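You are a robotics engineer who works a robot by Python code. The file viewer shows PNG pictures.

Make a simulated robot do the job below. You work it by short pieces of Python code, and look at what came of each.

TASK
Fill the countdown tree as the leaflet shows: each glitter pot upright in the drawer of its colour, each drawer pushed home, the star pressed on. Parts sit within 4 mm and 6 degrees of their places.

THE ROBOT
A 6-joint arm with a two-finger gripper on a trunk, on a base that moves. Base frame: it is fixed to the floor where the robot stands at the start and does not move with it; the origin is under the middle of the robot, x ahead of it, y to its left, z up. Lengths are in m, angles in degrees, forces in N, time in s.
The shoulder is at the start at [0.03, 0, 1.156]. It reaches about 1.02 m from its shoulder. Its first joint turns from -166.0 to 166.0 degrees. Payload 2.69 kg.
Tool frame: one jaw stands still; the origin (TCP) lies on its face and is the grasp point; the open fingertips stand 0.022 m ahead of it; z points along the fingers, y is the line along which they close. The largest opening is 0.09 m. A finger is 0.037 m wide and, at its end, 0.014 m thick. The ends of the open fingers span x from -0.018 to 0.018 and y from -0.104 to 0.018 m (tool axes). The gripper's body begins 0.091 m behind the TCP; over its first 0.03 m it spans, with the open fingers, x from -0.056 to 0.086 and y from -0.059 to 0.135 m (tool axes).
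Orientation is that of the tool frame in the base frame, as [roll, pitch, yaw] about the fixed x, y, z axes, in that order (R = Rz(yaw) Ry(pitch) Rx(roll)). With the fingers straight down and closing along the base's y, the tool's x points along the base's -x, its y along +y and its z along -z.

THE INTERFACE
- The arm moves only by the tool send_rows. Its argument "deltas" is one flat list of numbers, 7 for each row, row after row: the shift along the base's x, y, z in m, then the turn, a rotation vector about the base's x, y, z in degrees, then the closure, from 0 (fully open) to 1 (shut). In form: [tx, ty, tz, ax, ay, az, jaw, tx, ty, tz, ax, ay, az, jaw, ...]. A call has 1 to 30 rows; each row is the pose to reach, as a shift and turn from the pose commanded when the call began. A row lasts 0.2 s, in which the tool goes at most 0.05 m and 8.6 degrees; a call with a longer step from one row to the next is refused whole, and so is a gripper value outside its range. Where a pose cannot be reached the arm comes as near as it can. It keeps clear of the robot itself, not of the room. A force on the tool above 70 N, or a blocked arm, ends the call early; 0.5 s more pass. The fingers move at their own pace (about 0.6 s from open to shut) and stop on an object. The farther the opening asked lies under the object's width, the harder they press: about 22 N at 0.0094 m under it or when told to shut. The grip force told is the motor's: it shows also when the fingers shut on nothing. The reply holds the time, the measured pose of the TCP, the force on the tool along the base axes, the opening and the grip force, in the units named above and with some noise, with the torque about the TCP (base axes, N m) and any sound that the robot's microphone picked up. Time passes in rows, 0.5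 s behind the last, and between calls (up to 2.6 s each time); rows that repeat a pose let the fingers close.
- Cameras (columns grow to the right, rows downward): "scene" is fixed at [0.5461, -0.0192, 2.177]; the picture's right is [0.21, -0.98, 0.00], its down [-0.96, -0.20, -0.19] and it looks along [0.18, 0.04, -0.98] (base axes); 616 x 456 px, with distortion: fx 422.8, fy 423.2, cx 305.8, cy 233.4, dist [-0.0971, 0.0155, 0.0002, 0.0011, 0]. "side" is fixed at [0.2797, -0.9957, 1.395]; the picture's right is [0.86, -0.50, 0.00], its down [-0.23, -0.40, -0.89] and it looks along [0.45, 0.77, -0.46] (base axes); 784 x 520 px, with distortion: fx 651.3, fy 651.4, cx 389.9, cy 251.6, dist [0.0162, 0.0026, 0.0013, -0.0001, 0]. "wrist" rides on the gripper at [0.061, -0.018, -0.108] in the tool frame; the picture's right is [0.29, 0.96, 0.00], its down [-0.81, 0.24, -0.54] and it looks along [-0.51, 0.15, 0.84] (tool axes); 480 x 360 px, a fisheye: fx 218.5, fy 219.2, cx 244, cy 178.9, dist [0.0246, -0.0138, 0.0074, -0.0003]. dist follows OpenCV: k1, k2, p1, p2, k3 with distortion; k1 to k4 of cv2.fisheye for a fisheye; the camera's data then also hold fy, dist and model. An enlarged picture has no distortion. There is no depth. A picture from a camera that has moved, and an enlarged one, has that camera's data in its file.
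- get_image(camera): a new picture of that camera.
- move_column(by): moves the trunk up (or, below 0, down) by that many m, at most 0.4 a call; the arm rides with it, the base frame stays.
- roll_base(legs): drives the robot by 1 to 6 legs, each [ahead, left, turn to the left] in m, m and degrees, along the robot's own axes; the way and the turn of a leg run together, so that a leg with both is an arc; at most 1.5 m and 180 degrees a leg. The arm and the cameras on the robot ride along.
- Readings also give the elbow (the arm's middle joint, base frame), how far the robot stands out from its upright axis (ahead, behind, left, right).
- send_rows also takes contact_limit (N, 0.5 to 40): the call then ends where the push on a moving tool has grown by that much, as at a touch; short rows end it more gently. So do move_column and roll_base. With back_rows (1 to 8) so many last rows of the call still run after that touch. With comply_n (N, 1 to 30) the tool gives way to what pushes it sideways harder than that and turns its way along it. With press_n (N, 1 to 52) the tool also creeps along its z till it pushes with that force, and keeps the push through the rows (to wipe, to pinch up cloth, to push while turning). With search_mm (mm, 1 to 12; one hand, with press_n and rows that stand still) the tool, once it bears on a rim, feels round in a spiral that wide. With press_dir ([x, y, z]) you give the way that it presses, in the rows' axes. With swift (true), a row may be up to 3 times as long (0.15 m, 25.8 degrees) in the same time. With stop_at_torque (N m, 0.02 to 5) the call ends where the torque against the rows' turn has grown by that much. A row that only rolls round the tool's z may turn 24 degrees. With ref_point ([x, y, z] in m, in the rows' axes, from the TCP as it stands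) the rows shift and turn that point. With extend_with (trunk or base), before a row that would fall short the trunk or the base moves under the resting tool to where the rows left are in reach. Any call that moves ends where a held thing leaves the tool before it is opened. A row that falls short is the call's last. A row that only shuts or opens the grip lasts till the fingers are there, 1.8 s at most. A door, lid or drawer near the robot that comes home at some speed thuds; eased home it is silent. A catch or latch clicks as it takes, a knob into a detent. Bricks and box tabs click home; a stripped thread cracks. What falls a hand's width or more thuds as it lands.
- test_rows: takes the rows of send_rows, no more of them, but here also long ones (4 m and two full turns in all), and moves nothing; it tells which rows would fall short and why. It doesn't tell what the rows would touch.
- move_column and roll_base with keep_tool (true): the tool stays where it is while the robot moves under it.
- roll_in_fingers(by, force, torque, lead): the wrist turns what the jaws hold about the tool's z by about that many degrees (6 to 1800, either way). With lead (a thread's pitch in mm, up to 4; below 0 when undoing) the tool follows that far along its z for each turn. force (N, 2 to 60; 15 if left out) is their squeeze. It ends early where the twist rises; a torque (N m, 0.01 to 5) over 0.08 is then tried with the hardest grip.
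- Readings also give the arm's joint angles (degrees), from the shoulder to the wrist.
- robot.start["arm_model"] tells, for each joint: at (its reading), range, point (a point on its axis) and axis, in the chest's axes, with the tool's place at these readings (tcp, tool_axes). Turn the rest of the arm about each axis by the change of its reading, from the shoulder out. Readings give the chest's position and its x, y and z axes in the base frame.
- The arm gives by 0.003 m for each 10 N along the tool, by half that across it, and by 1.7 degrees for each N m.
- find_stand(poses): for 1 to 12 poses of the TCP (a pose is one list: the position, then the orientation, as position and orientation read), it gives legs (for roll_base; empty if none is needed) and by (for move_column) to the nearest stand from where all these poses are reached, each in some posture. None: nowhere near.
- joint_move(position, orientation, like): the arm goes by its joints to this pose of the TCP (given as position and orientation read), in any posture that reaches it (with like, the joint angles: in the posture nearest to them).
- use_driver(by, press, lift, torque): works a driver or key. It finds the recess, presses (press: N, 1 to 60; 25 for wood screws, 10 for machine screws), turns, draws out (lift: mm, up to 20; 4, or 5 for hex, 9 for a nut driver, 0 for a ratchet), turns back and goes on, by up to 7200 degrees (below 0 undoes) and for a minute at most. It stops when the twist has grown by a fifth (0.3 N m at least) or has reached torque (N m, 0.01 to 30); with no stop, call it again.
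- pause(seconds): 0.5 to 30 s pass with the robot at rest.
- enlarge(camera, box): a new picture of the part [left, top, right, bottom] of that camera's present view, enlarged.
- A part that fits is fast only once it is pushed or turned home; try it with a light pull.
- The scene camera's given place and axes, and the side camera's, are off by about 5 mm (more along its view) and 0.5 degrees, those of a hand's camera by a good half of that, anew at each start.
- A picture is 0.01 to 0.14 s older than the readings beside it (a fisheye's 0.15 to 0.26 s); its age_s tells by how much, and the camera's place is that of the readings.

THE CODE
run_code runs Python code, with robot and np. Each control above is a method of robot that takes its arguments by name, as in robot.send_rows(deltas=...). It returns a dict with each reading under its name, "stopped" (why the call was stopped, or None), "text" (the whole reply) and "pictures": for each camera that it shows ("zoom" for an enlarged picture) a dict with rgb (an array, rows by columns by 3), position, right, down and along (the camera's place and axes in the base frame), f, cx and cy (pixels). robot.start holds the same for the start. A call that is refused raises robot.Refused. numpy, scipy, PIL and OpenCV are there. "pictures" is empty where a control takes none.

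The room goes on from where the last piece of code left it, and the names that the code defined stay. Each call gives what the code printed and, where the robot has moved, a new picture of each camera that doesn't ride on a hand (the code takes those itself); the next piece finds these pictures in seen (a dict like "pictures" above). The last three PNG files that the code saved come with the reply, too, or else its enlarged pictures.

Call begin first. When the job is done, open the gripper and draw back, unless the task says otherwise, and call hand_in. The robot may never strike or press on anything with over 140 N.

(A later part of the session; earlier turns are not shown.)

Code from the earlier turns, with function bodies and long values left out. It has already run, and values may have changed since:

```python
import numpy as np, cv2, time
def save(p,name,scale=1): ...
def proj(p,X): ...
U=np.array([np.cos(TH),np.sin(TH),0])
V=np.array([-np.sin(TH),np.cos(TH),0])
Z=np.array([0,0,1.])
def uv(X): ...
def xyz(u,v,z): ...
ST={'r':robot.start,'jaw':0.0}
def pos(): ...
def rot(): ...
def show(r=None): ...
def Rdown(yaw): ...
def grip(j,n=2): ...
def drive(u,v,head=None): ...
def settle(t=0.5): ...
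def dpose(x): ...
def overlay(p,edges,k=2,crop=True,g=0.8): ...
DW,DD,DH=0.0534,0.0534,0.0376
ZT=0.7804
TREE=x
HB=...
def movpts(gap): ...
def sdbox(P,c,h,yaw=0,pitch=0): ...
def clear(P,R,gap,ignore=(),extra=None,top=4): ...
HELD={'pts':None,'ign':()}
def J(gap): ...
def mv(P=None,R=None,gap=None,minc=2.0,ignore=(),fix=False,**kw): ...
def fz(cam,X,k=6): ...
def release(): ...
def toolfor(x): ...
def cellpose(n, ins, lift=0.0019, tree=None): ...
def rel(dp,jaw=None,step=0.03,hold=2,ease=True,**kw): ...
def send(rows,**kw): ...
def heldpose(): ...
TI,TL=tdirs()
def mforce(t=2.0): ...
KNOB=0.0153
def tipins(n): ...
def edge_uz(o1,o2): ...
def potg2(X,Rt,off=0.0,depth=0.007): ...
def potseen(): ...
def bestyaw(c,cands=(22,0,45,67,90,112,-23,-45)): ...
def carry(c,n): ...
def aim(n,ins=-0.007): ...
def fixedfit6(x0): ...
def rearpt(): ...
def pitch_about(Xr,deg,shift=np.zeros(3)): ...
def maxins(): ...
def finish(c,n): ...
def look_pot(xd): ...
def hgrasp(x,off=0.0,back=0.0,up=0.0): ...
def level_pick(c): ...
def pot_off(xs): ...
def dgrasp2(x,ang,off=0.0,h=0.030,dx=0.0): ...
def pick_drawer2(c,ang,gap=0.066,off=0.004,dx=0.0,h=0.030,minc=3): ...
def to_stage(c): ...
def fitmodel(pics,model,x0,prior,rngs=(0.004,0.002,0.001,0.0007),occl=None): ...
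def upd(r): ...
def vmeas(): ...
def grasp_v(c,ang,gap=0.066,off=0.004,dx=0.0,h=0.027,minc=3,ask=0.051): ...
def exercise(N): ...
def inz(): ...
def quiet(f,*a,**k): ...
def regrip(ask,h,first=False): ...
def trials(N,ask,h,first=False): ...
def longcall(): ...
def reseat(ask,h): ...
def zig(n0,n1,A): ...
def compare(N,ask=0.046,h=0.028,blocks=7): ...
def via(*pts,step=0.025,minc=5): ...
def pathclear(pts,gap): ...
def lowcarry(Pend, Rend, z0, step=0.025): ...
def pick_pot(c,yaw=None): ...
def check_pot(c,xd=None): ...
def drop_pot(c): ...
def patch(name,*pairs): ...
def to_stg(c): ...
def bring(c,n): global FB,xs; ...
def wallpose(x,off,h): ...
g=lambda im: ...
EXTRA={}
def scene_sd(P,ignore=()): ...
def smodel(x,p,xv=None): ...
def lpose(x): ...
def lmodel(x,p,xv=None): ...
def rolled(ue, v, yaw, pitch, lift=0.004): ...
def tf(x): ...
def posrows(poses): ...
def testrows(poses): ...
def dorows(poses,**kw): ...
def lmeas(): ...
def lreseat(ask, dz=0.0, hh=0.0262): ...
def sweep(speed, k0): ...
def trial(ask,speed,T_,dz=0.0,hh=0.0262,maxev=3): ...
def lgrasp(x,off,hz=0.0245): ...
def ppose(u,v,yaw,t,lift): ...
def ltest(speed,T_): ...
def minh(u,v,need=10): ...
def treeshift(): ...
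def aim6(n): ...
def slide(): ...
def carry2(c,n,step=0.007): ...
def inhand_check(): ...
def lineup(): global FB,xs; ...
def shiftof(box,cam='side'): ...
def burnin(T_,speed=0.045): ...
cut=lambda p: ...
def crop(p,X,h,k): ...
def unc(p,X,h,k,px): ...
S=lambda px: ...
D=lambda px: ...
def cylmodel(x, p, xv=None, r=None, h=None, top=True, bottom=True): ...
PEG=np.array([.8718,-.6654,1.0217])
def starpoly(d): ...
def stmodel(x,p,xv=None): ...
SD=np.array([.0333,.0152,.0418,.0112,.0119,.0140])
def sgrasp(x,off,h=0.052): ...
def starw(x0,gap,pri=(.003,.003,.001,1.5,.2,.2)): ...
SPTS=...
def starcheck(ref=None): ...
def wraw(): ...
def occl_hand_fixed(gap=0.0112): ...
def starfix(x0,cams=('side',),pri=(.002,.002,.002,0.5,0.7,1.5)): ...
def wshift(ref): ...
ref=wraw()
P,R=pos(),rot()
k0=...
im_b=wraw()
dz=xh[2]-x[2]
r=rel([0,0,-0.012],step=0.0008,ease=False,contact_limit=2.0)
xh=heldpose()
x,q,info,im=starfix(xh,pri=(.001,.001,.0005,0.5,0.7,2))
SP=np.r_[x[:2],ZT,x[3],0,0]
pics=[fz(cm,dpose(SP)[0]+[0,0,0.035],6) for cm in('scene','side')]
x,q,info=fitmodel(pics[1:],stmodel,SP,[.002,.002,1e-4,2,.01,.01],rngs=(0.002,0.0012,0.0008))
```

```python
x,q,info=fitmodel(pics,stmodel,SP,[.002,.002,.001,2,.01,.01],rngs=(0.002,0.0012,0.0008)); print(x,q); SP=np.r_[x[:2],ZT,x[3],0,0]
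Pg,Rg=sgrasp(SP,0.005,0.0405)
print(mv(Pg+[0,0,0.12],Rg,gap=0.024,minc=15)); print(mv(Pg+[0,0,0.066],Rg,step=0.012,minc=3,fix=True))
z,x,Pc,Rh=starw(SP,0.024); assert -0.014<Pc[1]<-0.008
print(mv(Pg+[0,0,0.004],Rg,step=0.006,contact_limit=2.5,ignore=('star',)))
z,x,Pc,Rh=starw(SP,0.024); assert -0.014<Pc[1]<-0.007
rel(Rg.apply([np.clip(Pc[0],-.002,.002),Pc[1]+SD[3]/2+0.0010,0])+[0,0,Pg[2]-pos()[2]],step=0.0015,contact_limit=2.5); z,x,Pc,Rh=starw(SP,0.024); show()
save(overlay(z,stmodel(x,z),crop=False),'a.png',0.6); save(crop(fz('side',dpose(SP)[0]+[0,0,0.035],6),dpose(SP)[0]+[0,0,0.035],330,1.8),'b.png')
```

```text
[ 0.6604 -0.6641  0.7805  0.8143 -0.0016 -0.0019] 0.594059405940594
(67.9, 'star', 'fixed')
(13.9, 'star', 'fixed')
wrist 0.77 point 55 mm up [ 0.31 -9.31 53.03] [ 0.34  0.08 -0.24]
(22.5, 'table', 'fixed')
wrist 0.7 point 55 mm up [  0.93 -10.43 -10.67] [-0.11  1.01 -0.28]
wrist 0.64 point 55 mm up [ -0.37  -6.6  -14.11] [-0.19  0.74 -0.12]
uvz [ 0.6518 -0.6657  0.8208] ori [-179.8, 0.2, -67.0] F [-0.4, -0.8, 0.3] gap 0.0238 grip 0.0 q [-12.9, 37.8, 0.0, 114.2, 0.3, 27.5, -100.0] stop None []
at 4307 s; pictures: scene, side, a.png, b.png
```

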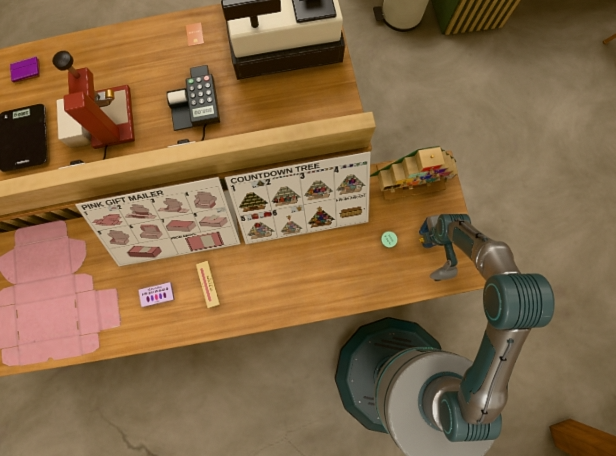

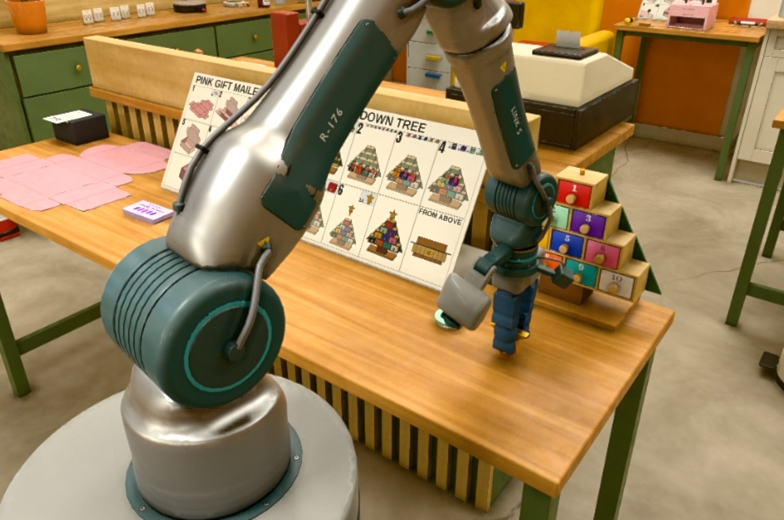

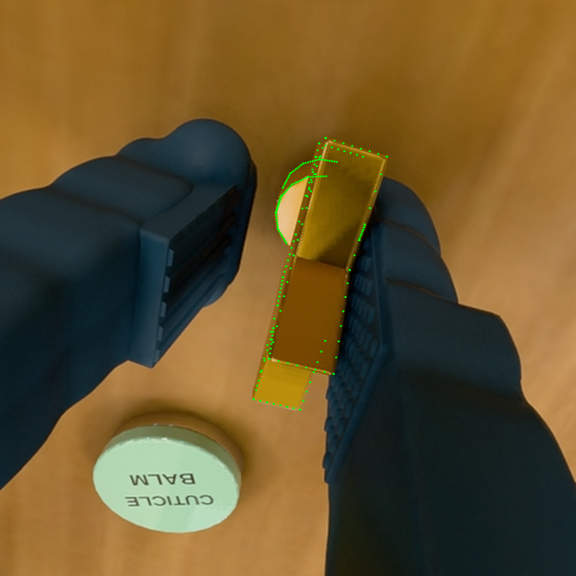

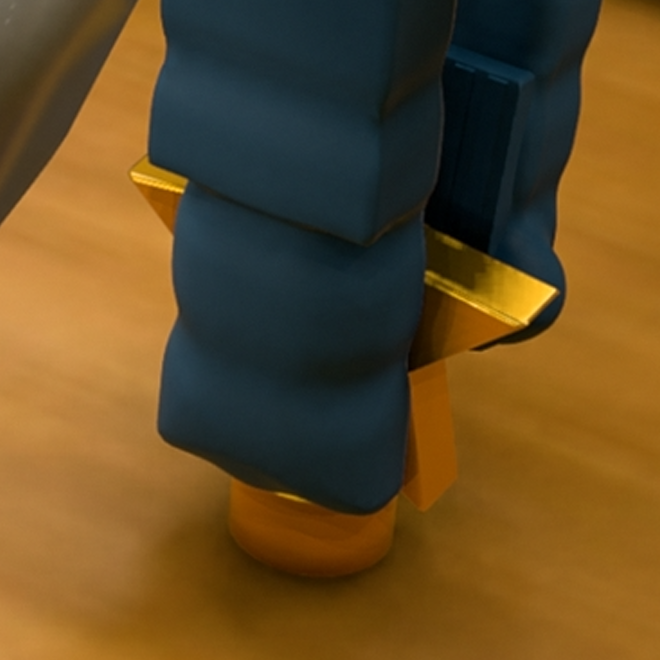

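```python
grip(J(0.016),2); grip(J(0.001),3); show()
z,x,Pc,Rh=starw(SP,0.011)
Ps=[]
for i in range(6): Ps.append(np.array(robot.get_image(camera='wrist').get('position',pos())) if False else pos()); 
xs_,q,info,im=starfix(SP,('scene','side'),(.002,.002,.0005,1,1,1)); print(xs_,q); save(im,'a.png')
Rh=Rdown(90).inv(); Ph=np.array([Pc[0],-0.0053,0.0405]); HELD.update(pts=Rh.apply(SPTS)+Ph,ign=('star',),P=Ph,R=Rh); print('model vs seen',heldpose()-xs_)
rel([0,0,0.006],step=0.002); ref=wraw()
YT=TREE[3]
WP=[[.74,PEG[1],ZT+0.008],[.765,PEG[1],ZT+0.12],[.795,PEG[1],PEG[2]+0.005],[.815,PEG[1],PEG[2]+0.019],[PEG[0],PEG[1],PEG[2]+0.019]]
pts=[(pos(),rot())]+[toolfor(np.r_[w,YT]) for w in WP]
print(pathclear(pts,0.0112),testrows(pts[1:])); print([clear(P,R,0.0112,HELD['ign'],HELD['pts'],2) for P,R in pts[1:]])
```

```text
uvz [ 0.6526 -0.6664  0.8199] ori [-179.9, 0.2, -67.0] F [0.8, -0.1, 0.3] gap 0.011 grip 22.2 q [-12.9, 37.9, 0.0, 114.1, 0.2, 27.7, -99.9] stop None []
wrist 0.76 point 55 mm up [ -0.25  -5.11 -15.81] [-0.56  1.19  0.16]
[ 0.6592 -0.6639  0.7804  1.6415 -0.3378  0.0327] 0.7226890756302521
model vs seen [-0.0013 -0.002  -0.001  -0.6419  0.2378  0.1673]
(3.5, 'k_red', 'moving') every row is in reach
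[[(8.0, 'table', 'held'), (20.0, 'k_blue', 'moving')], [(1.9, 'k_red', 'moving'), (11.3, 'd_red', 'moving')], [(35.7, 'k_red', 'held'), (37.9, 'tree3', 'held')], [(26.5, 'tree3', 'held'), (31.9, 'd_red', 'held')], [(20.0, 'tree3', 'held'), (26.7, 'd_red', 'held')]]
at 4311 s; pictures: scene, side, a.png
```

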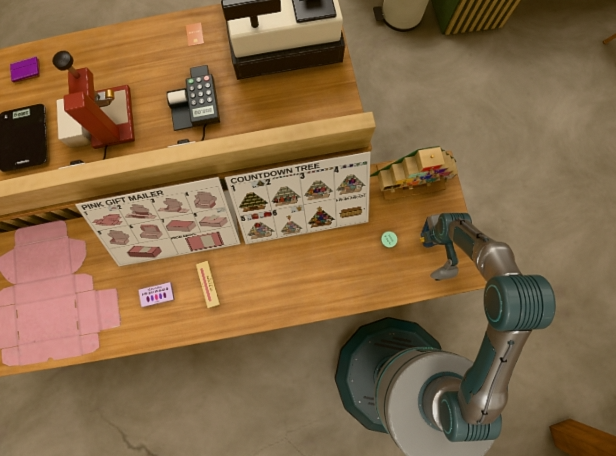

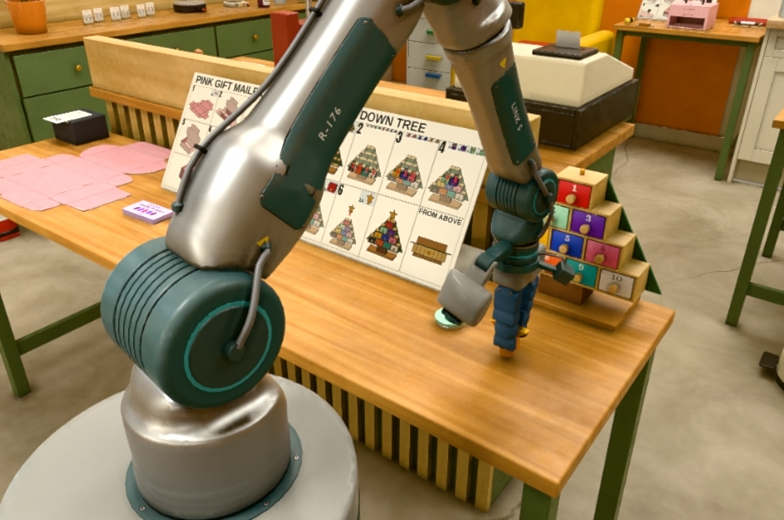

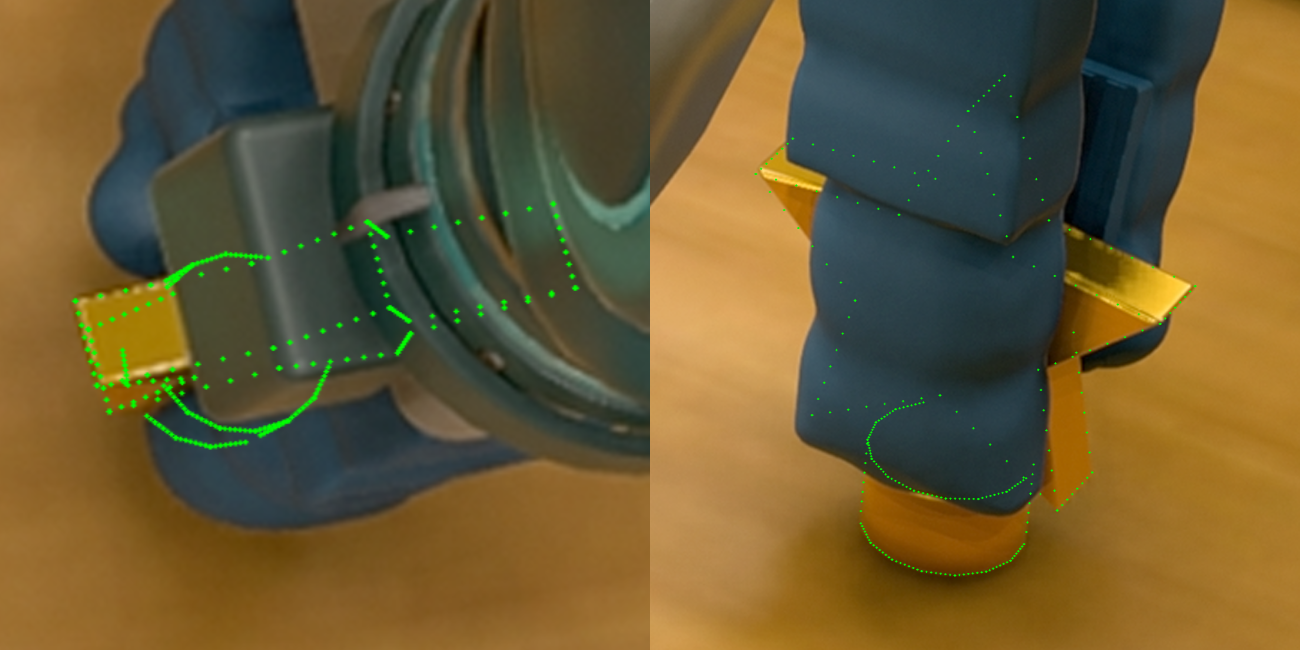

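```python
WP=[[.725,PEG[1],ZT+0.008],[.735,PEG[1],0.965],[.775,PEG[1],PEG[2]+0.012],[.81,PEG[1],PEG[2]+0.020],[PEG[0]-0.001,PEG[1]-0.001,PEG[2]+0.019]]
pts=[(pos(),rot())]+[toolfor(np.r_[w,YT-0.3]) for w in WP]
w=pathclear(pts,0.0112); print(w); assert w[0]>=15 and testrows(pts[1:]).startswith('every')
mv(*pts[1],step=0.012); print('shift',wshift(ref))
assert abs(wshift(ref)[1])<=1
# one continuous, eased run through the remaining points
Q=np.array([pos()]+[p[0] for p in pts[2:]]); L=np.r_[0,np.cumsum(np.linalg.norm(np.diff(Q,axis=0),axis=1))]
wts=np.r_[0.25,0.5,0.75,np.ones(17),0.8,0.6,0.4,0.25,0.12]; s_=np.cumsum(wts)/wts.sum()*L[-1]
poses=[(np.array([np.interp(t,L,Q[:,k]) for k in range(3)]),pts[-1][1]) for t in s_]
dorows(poses); print('shift',wshift(ref))
def hoverfit(x0=None):
    x0=heldpose() if x0 is None else x0
    x,q,info,im=starfix(x0,('scene','side'),(.002,.002,.002,0.7,0.7,1.0)); print('star',x,round(q,2),'off peg (u,v,z) mm',np.round((x[:3]-PEG)*1000,2)); return x,im
x,im=hoverfit(); save(im,'a.png')
```

```text
(20.0, 'tree3', 'held')
shift (np.float32(2.3068535), 1, -1)
uvz [ 0.8652 -0.6662  1.0799] ori [-179.9, -0.1, -67.7] F [0.5, -0.3, -0.6] gap 0.011 grip 21.9 q [-15.5, 47.0, 0.0, 49.3, -0.1, 83.4, -96.6] stop None []
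shift (np.float32(2.9267912), 4, 2)
star [ 0.8711 -0.6662  1.0411 -0.2316  0.4439 -0.2646] 0.76 off peg (u,v,z) mm [-0.73 -0.81 19.43]
at 4319 s; pictures: scene, side, a.png
```

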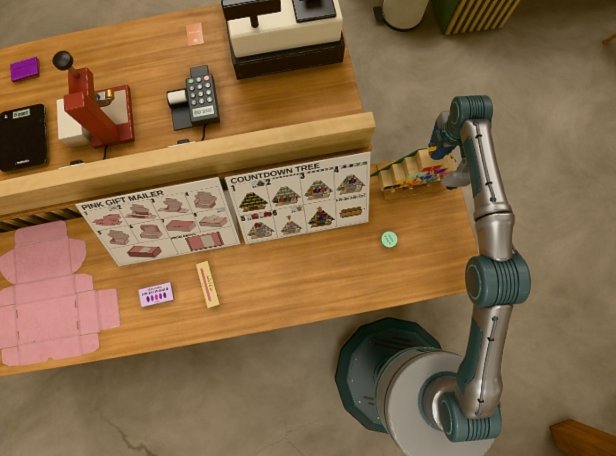

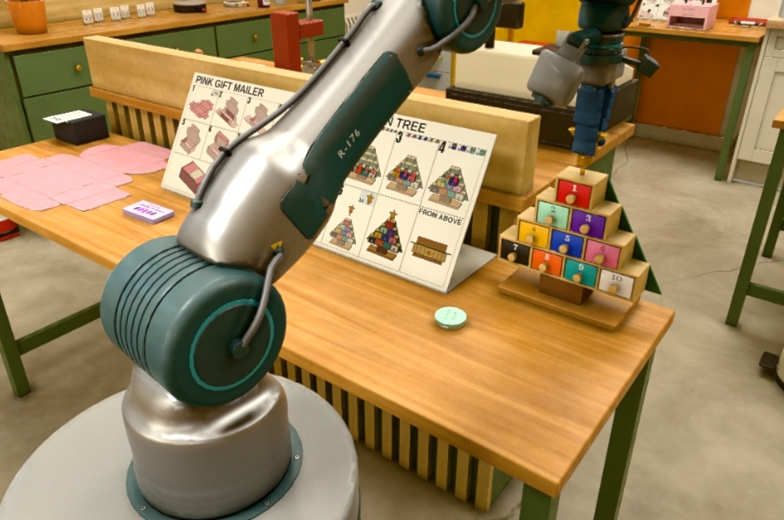

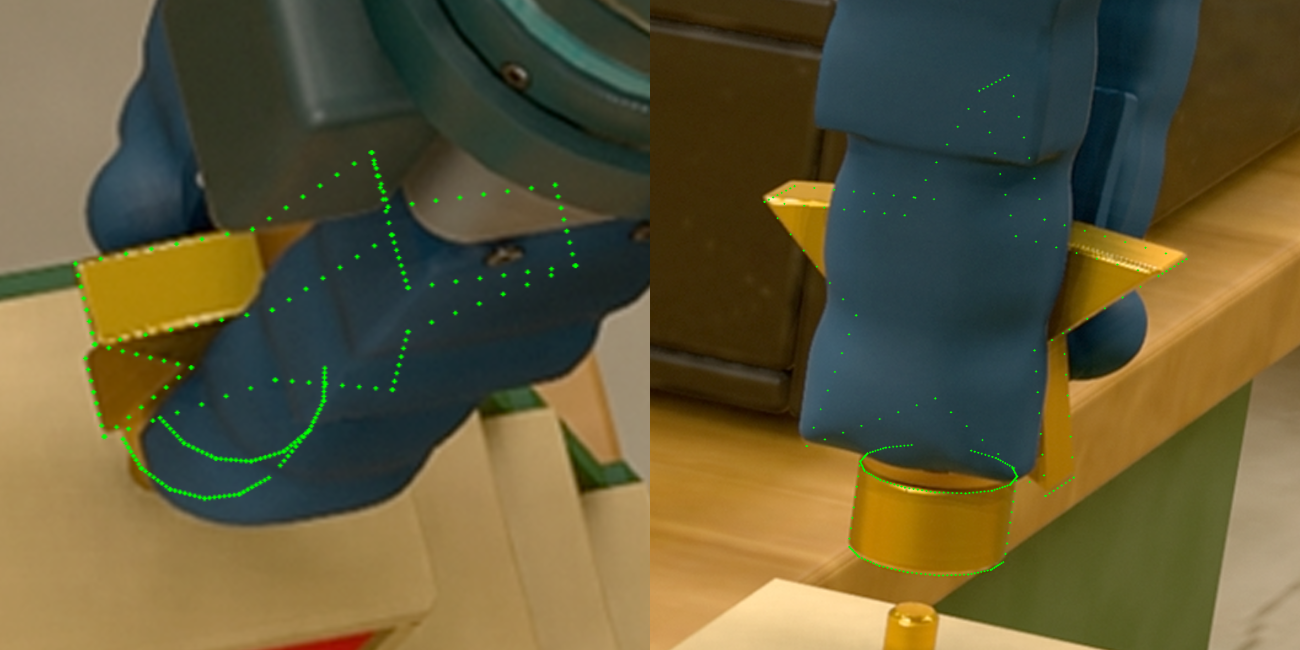

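```python
e=x[:3]-PEG; rel(-e[0]*U-e[1]*V+Z*(0.0128-e[2]),step=0.002); x,im=hoverfit()
for k in range(2):
    e=x[:3]-PEG
    if np.hypot(e[0],e[1])<0.0006: break
    rel(0.8*(-e[0]*U-e[1]*V),step=0.002); x,im=hoverfit()
FB=mforce(1.0); e=x[:3]-PEG; assert np.hypot(e[0],e[1])<0.0012
zc0=pos()[2]-e[2]
r=rel([0,0,-e[2]-0.0005],step=0.0007,ease=False,contact_limit=3.0); print(r['stopped'],r.get('sound'),'above seat',round((pos()[2]-zc0)*1000,1),mforce(1.0)-FB)
x,im=hoverfit(); save(im,'a.png')
```

```text
star [ 0.8722 -0.6661  1.0345  0.0545 -0.0311 -0.1439] 0.73 off peg (u,v,z) mm [ 0.36 -0.72 12.76]
star [ 0.8722 -0.6661  1.0345 -0.0599 -0.0077 -0.1627] 0.73 off peg (u,v,z) mm [ 0.35 -0.71 12.78]
star [ 0.8717 -0.6653  1.035   0.1377  0.0962 -0.1673] 0.72 off peg (u,v,z) mm [-0.07  0.14 13.3 ]
NOTE: heard: snap
stopped in row 20: the force on the tool changed by as much as was asked; the commanded pose now lies on the row's line, as far along as the tool got None above seat -0.4 [ 1.55 -2.94 -1.08]
star [ 0.8713 -0.6656  1.0215  0.4134  0.2944 -0.0566] 0.75 off peg (u,v,z) mm [-0.53 -0.15 -0.19]
at 4328 s; pictures: scene, side, a.png
```

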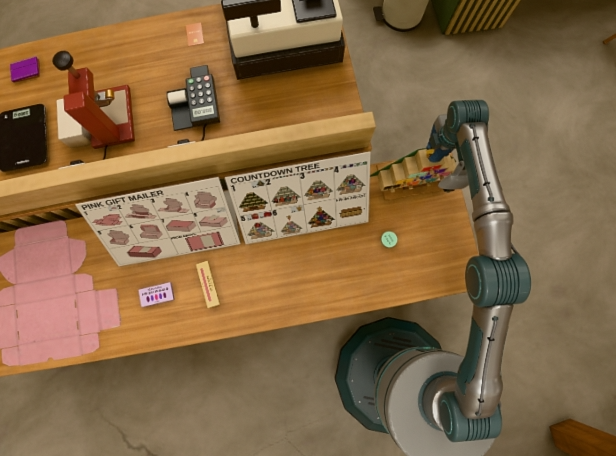

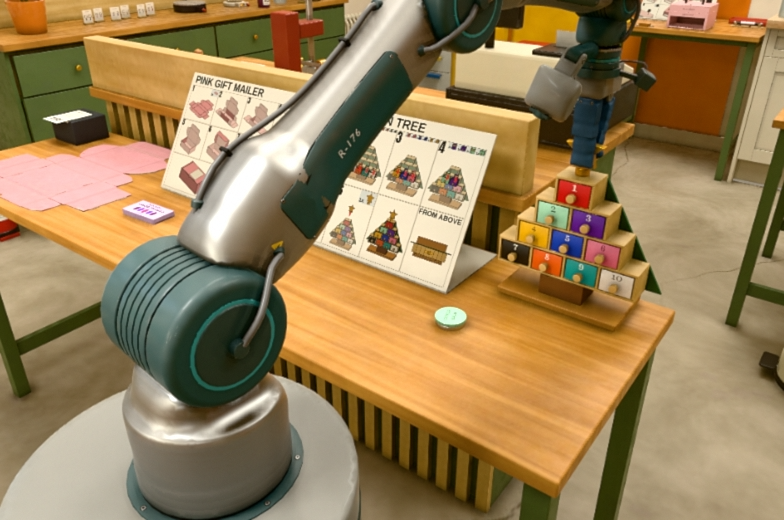

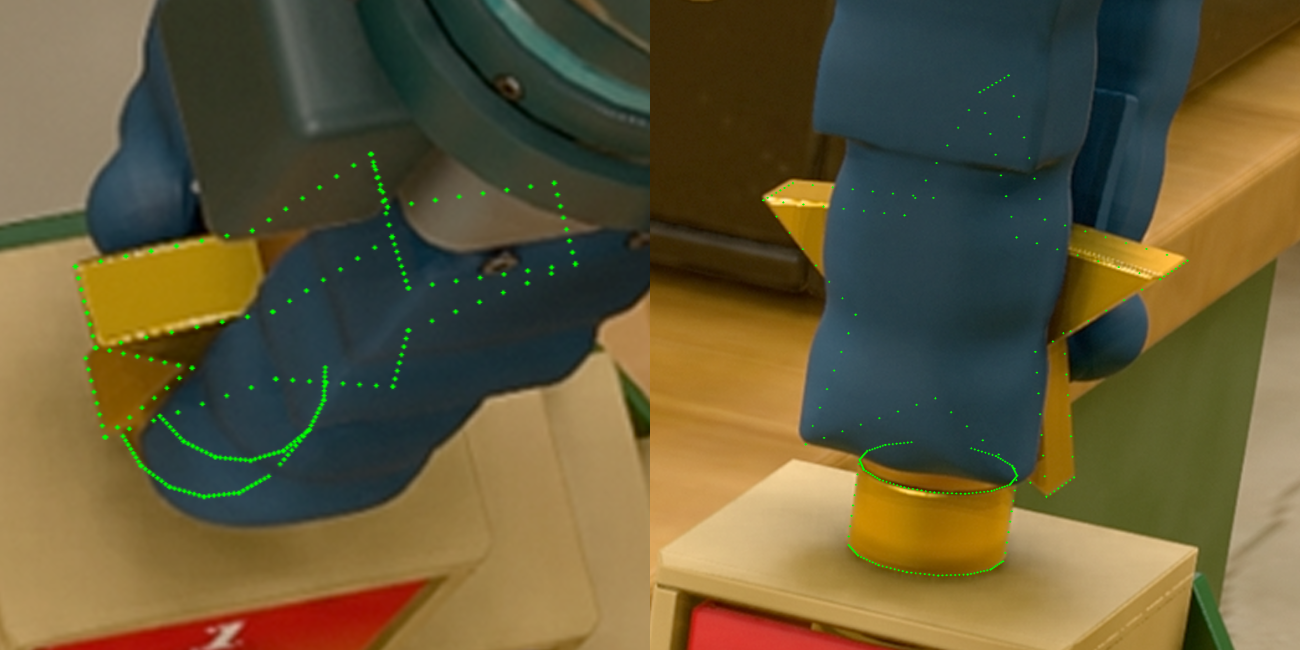

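```python
rel(0.0003*TI-0.0005*TL,step=0.001); print(mforce(1.0)-FB)
r=rel([0,0,-0.004],step=0.0004,ease=False,contact_limit=7.0); f=mforce(1.0)-FB; print('pressed',f,bool(r['stopped'])); x,im=hoverfit()
for k in range(10):
    rel([0,0,0.0007 if f[2]>2 else 0.0004],step=0.0004,ease=False); f=mforce(0.7)-FB; print(np.round(f,1),end=' ')
    if f[2]<-2.0 or np.abs(f[:2]).max()>5: break
x,im=hoverfit(); save(im,'a.png',0.8)
```

```text
[-1.55 -2.   -0.87]
pressed [-2.11 -2.13  1.07] True
star [ 0.8712 -0.6656  1.0215  0.3967  0.4225 -0.0602] 0.73 off peg (u,v,z) mm [-0.6  -0.16 -0.16]
[ 1.6  0.  -1.3] [ 1.3  0.6 -4.1] star [ 0.8712 -0.6656  1.0215  0.4506  0.4143 -0.0259] 0.74 off peg (u,v,z) mm [-0.61 -0.18 -0.16]
at 4337 s; pictures: scene, side, a.png
```

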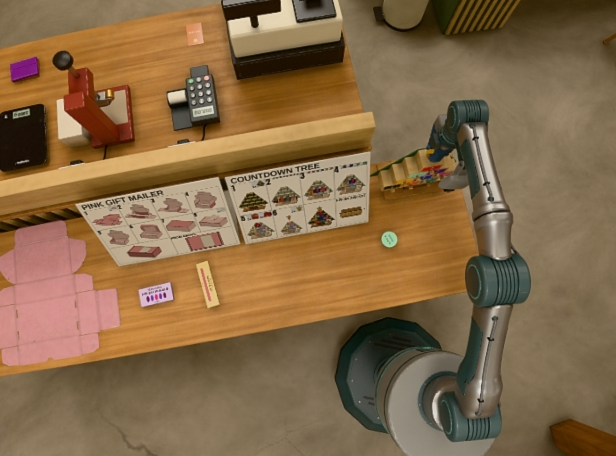

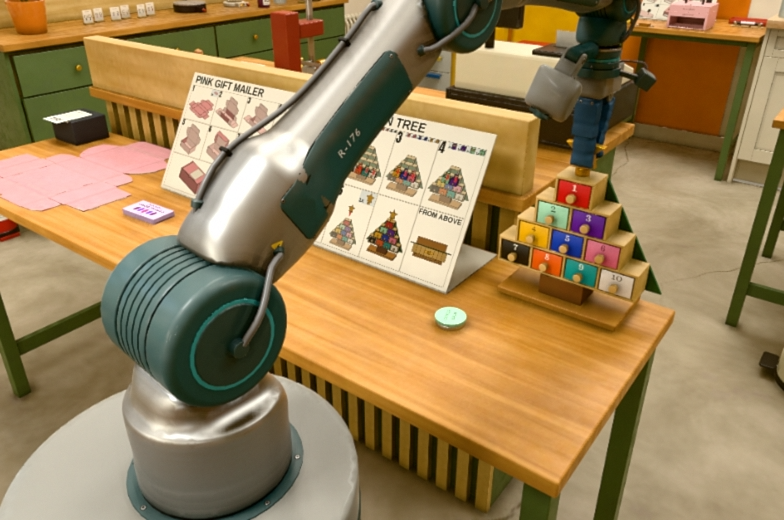

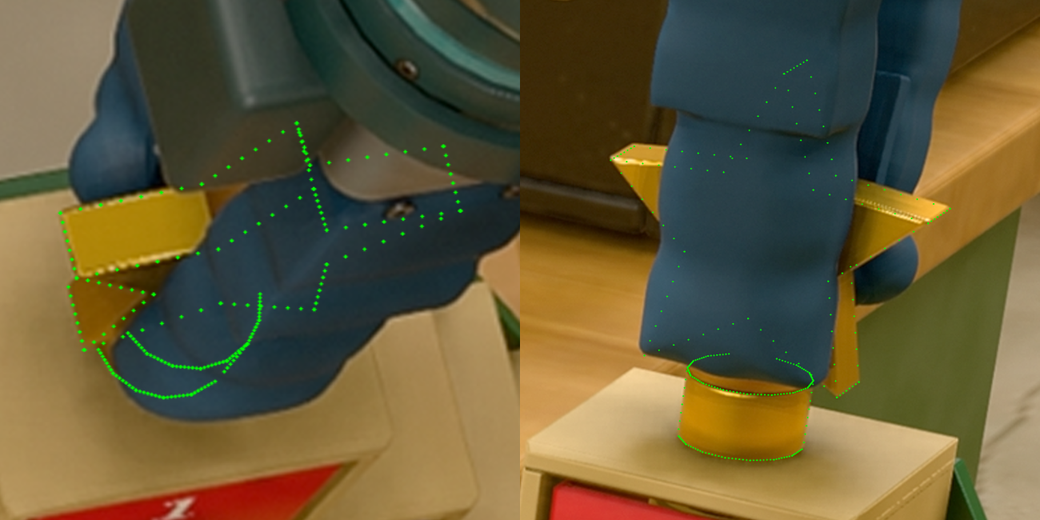

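```python
rel([0,0,-0.0005],step=0.0005,ease=False); print(mforce(0.7)-FB)
grip(J(0.017),2); grip(J(0.028),2); release(); STAR=np.array([-5.,-5.])
EXTRA['topstar']=lambda Q: sdbox(Q,[PEG[0],PEG[1],PEG[2]+0.038],[.0058,.033,.038],TREE[3])
rel(rot().apply([0,0.006,0]),step=0.002); r=rel([0,0,0.085],step=0.008,contact_limit=3); show(); assert not r['stopped']
print(mv(xyz(0.68,-0.665,pos()[2]),step=0.02,minc=10)); print(mv(xyz(0.55,-0.42,1.12),Rdown(60),gap=0.0899,minc=30)); show()
pics=[fz(cm,xyz(*PEG)+[0,0,0.03],6) for cm in('scene','side')]
x,q,info=fitmodel(pics,stmodel,np.r_[PEG,TREE[3],0,0],[.002,.002,.002,2,2,2],rngs=(0.002,0.0012,0.0008)); print('star',x,q,(x[:3]-PEG)*1000)
save(np.hstack([overlay(p,stmodel(x,p),k=3,crop=550) for p in pics]),'a.png'); save(fz('side',xyz(.85,-.6655,.935),2.7),'b.png',1.4); save(fz('scene',xyz(.85,-.6655,.92),5),'c.png',1.3)
```

```text
[ 2.63  0.48 -2.54]
uvz [ 0.8578 -0.6671  1.1466] ori [-179.9, -0.2, -67.7] F [0.5, 0.1, 0.4] gap 0.0283 grip 0.1 q [-15.5, 46.6, 0.0, 40.1, -0.1, 93.0, -96.6] stop None []
(30.4, 'topstar', 'moving')
(96.1, 'topstar', 'moving')
uvz [ 0.5513 -0.4201  1.1205] ori [-179.8, 0.0, -120.0] F [0.3, 0.4, 0.2] gap 0.0903 grip 0.1 q [-45.7, 3.3, 0.0, 111.1, -0.3, 65.5, -13.9] stop None []
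star [ 0.8715 -0.6655  1.0217  0.0609  0.0456  0.0103] 0.5540720961281709 [-0.2773 -0.0543 -0.0474]
at 4354 s; pictures: scene, side, a.png, b.png, c.png
```

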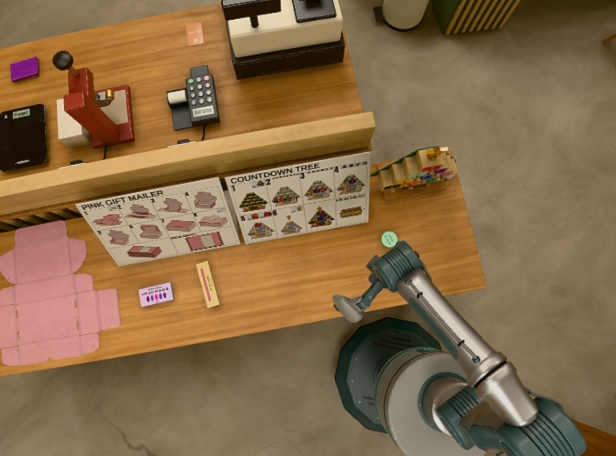

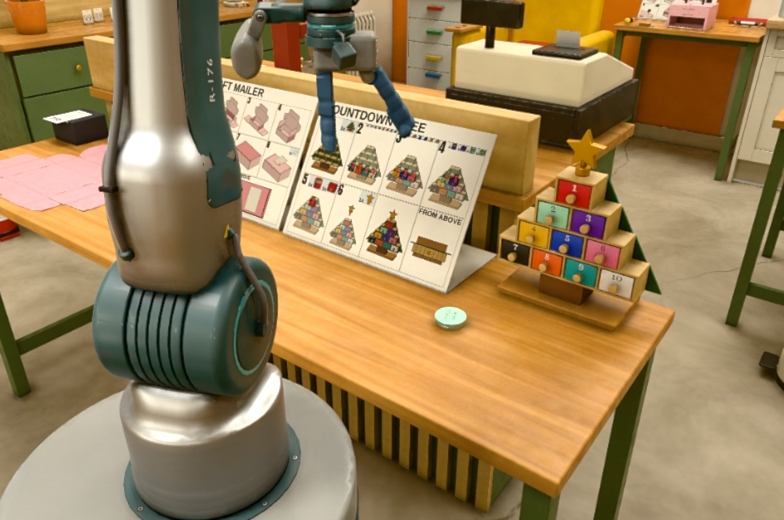

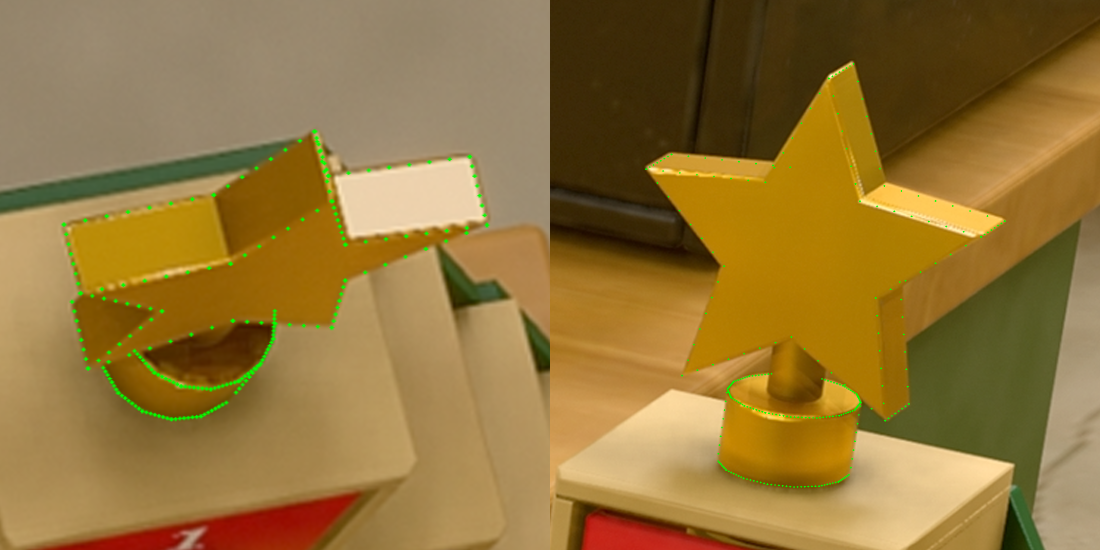

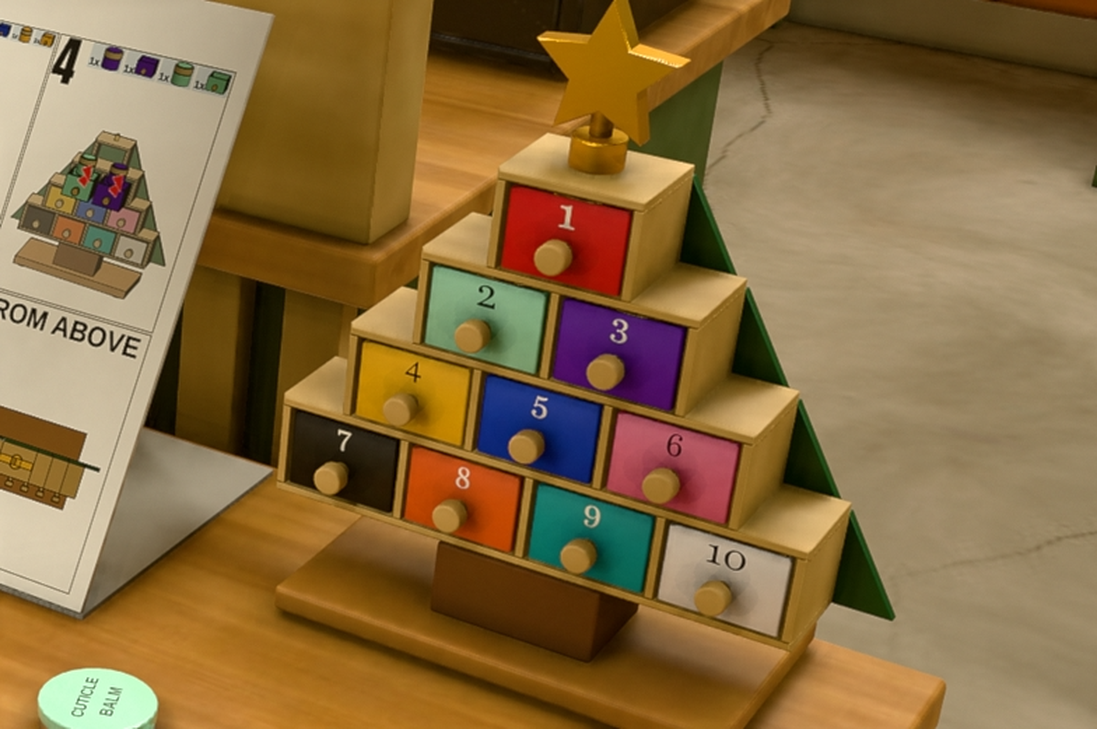

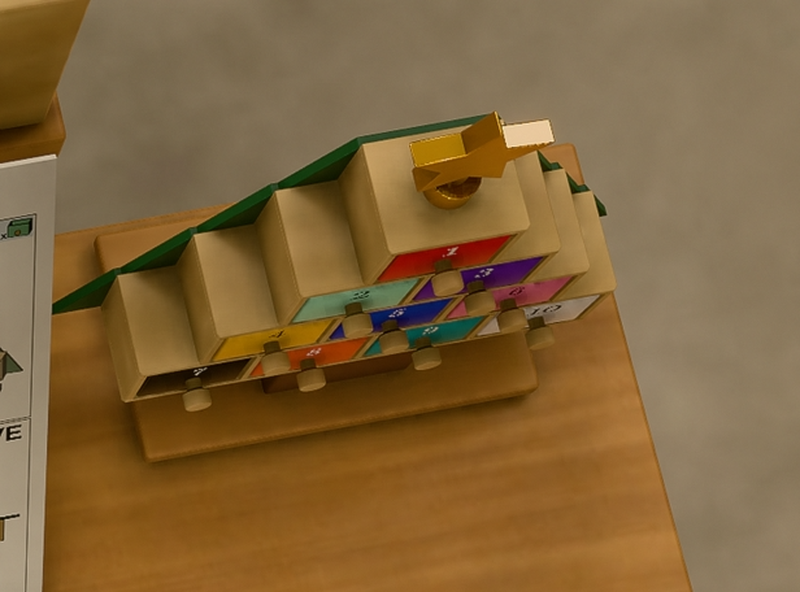

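```python
def frontmodel(x,p,xv=None):
    X,R=dpose(x[:4]); c_=[X+R.apply([-DD/2,sy*DW/2,sz*DH]) for sy,sz in((1,0),(1,1),(-1,1),(-1,0))]
    E=[(c_[i],c_[(i+1)%4],'f%d'%i) for i in range(4)]
    ts=np.linspace(0,2*np.pi,13); k=[X+R.apply([-DD/2-KNOB+0.0006,0.0070*np.cos(t),0.014+0.0070*np.sin(t)]) for t in ts]
    return E+[(k[i],k[i+1],'k%d'%i) for i in range(12)]
ims=[]
for n_ in range(1,11):
    x0=np.array(cellpose(n_,DD,0.001))[:4]; X=dpose(x0)[0]-TI*0.03+[0,0,0.018]; pics=[fz('side',X,6),fz('scene',X,6)]
    x,q,info=fitmodel(pics,frontmodel,x0,[.002,.001,.001,0.3],rngs=(0.0015,0.001,0.0007)); d=dpose(x)[0]-dpose(x0)[0]
    print(n_,'in,left,up mm',np.round([d@TI*1000,d@TL*1000,d[2]*1000],1),round(q,2)); ims.append(overlay(pics[0],frontmodel(x,pics[0]),crop=280))
save(np.vstack([np.hstack(ims[:5]),np.hstack(ims[5:])]),'a.png')
settle(3)
a=robot.start['pictures']['scene']['rgb']; b=robot.get_image(camera='scene')['pictures']['scene']['rgb']; save(np.hstack([a,b]),'b.png',1.25)
```

```text
1 in,left,up mm [ 1.  -0.6  0.9] 0.72
2 in,left,up mm [ 0.7 -0.5  0.8] 0.83
3 in,left,up mm [ 0.7 -0.3  1. ] 0.75
4 in,left,up mm [ 0.6 -0.7  0.9] 0.68
5 in,left,up mm [ 0.5 -0.5  1.3] 0.79
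6 in,left,up mm [ 0.9 -0.5  1.2] 0.77
7 in,left,up mm [0.2 0.3 1.7] 0.76
8 in,left,up mm [ 0.5 -0.6  1.1] 0.81
9 in,left,up mm [ 0.7 -0.6  1.2] 0.77
10 in,left,up mm [ 1.2 -0.5  1. ] 0.75
at 4357 s; pictures: scene, side, a.png, b.png
```

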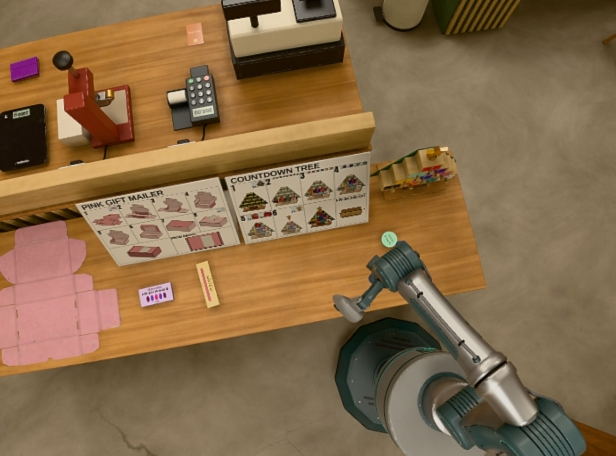

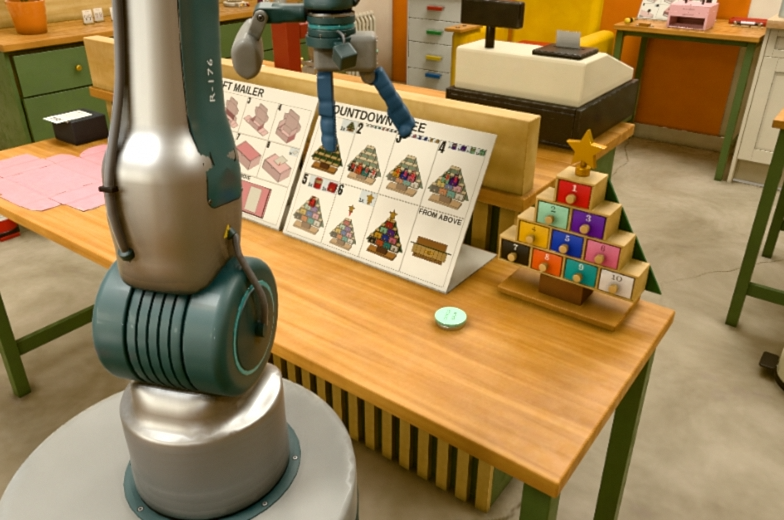

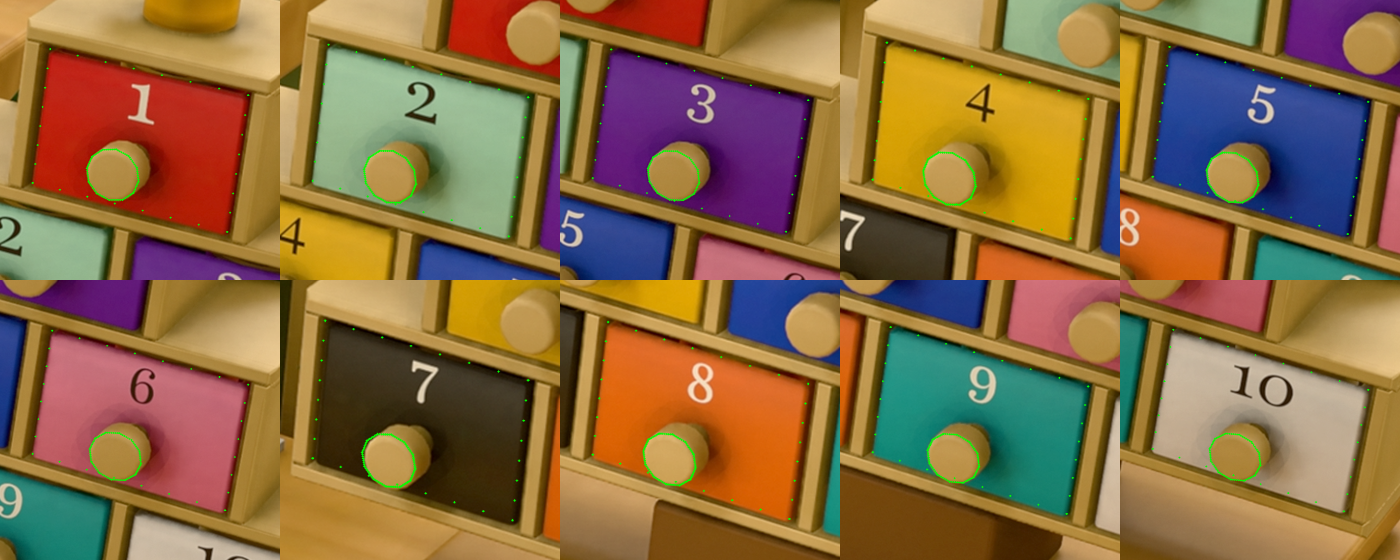

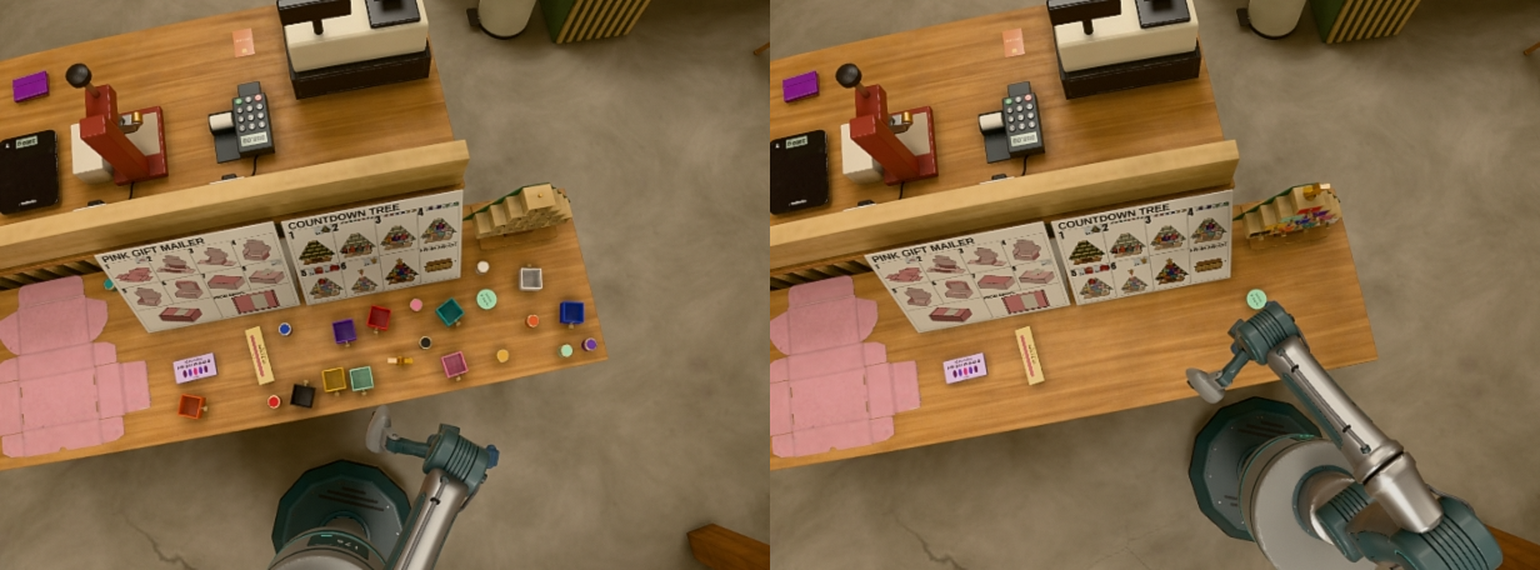

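Request:
hand_in()

```text
Handed in.
```

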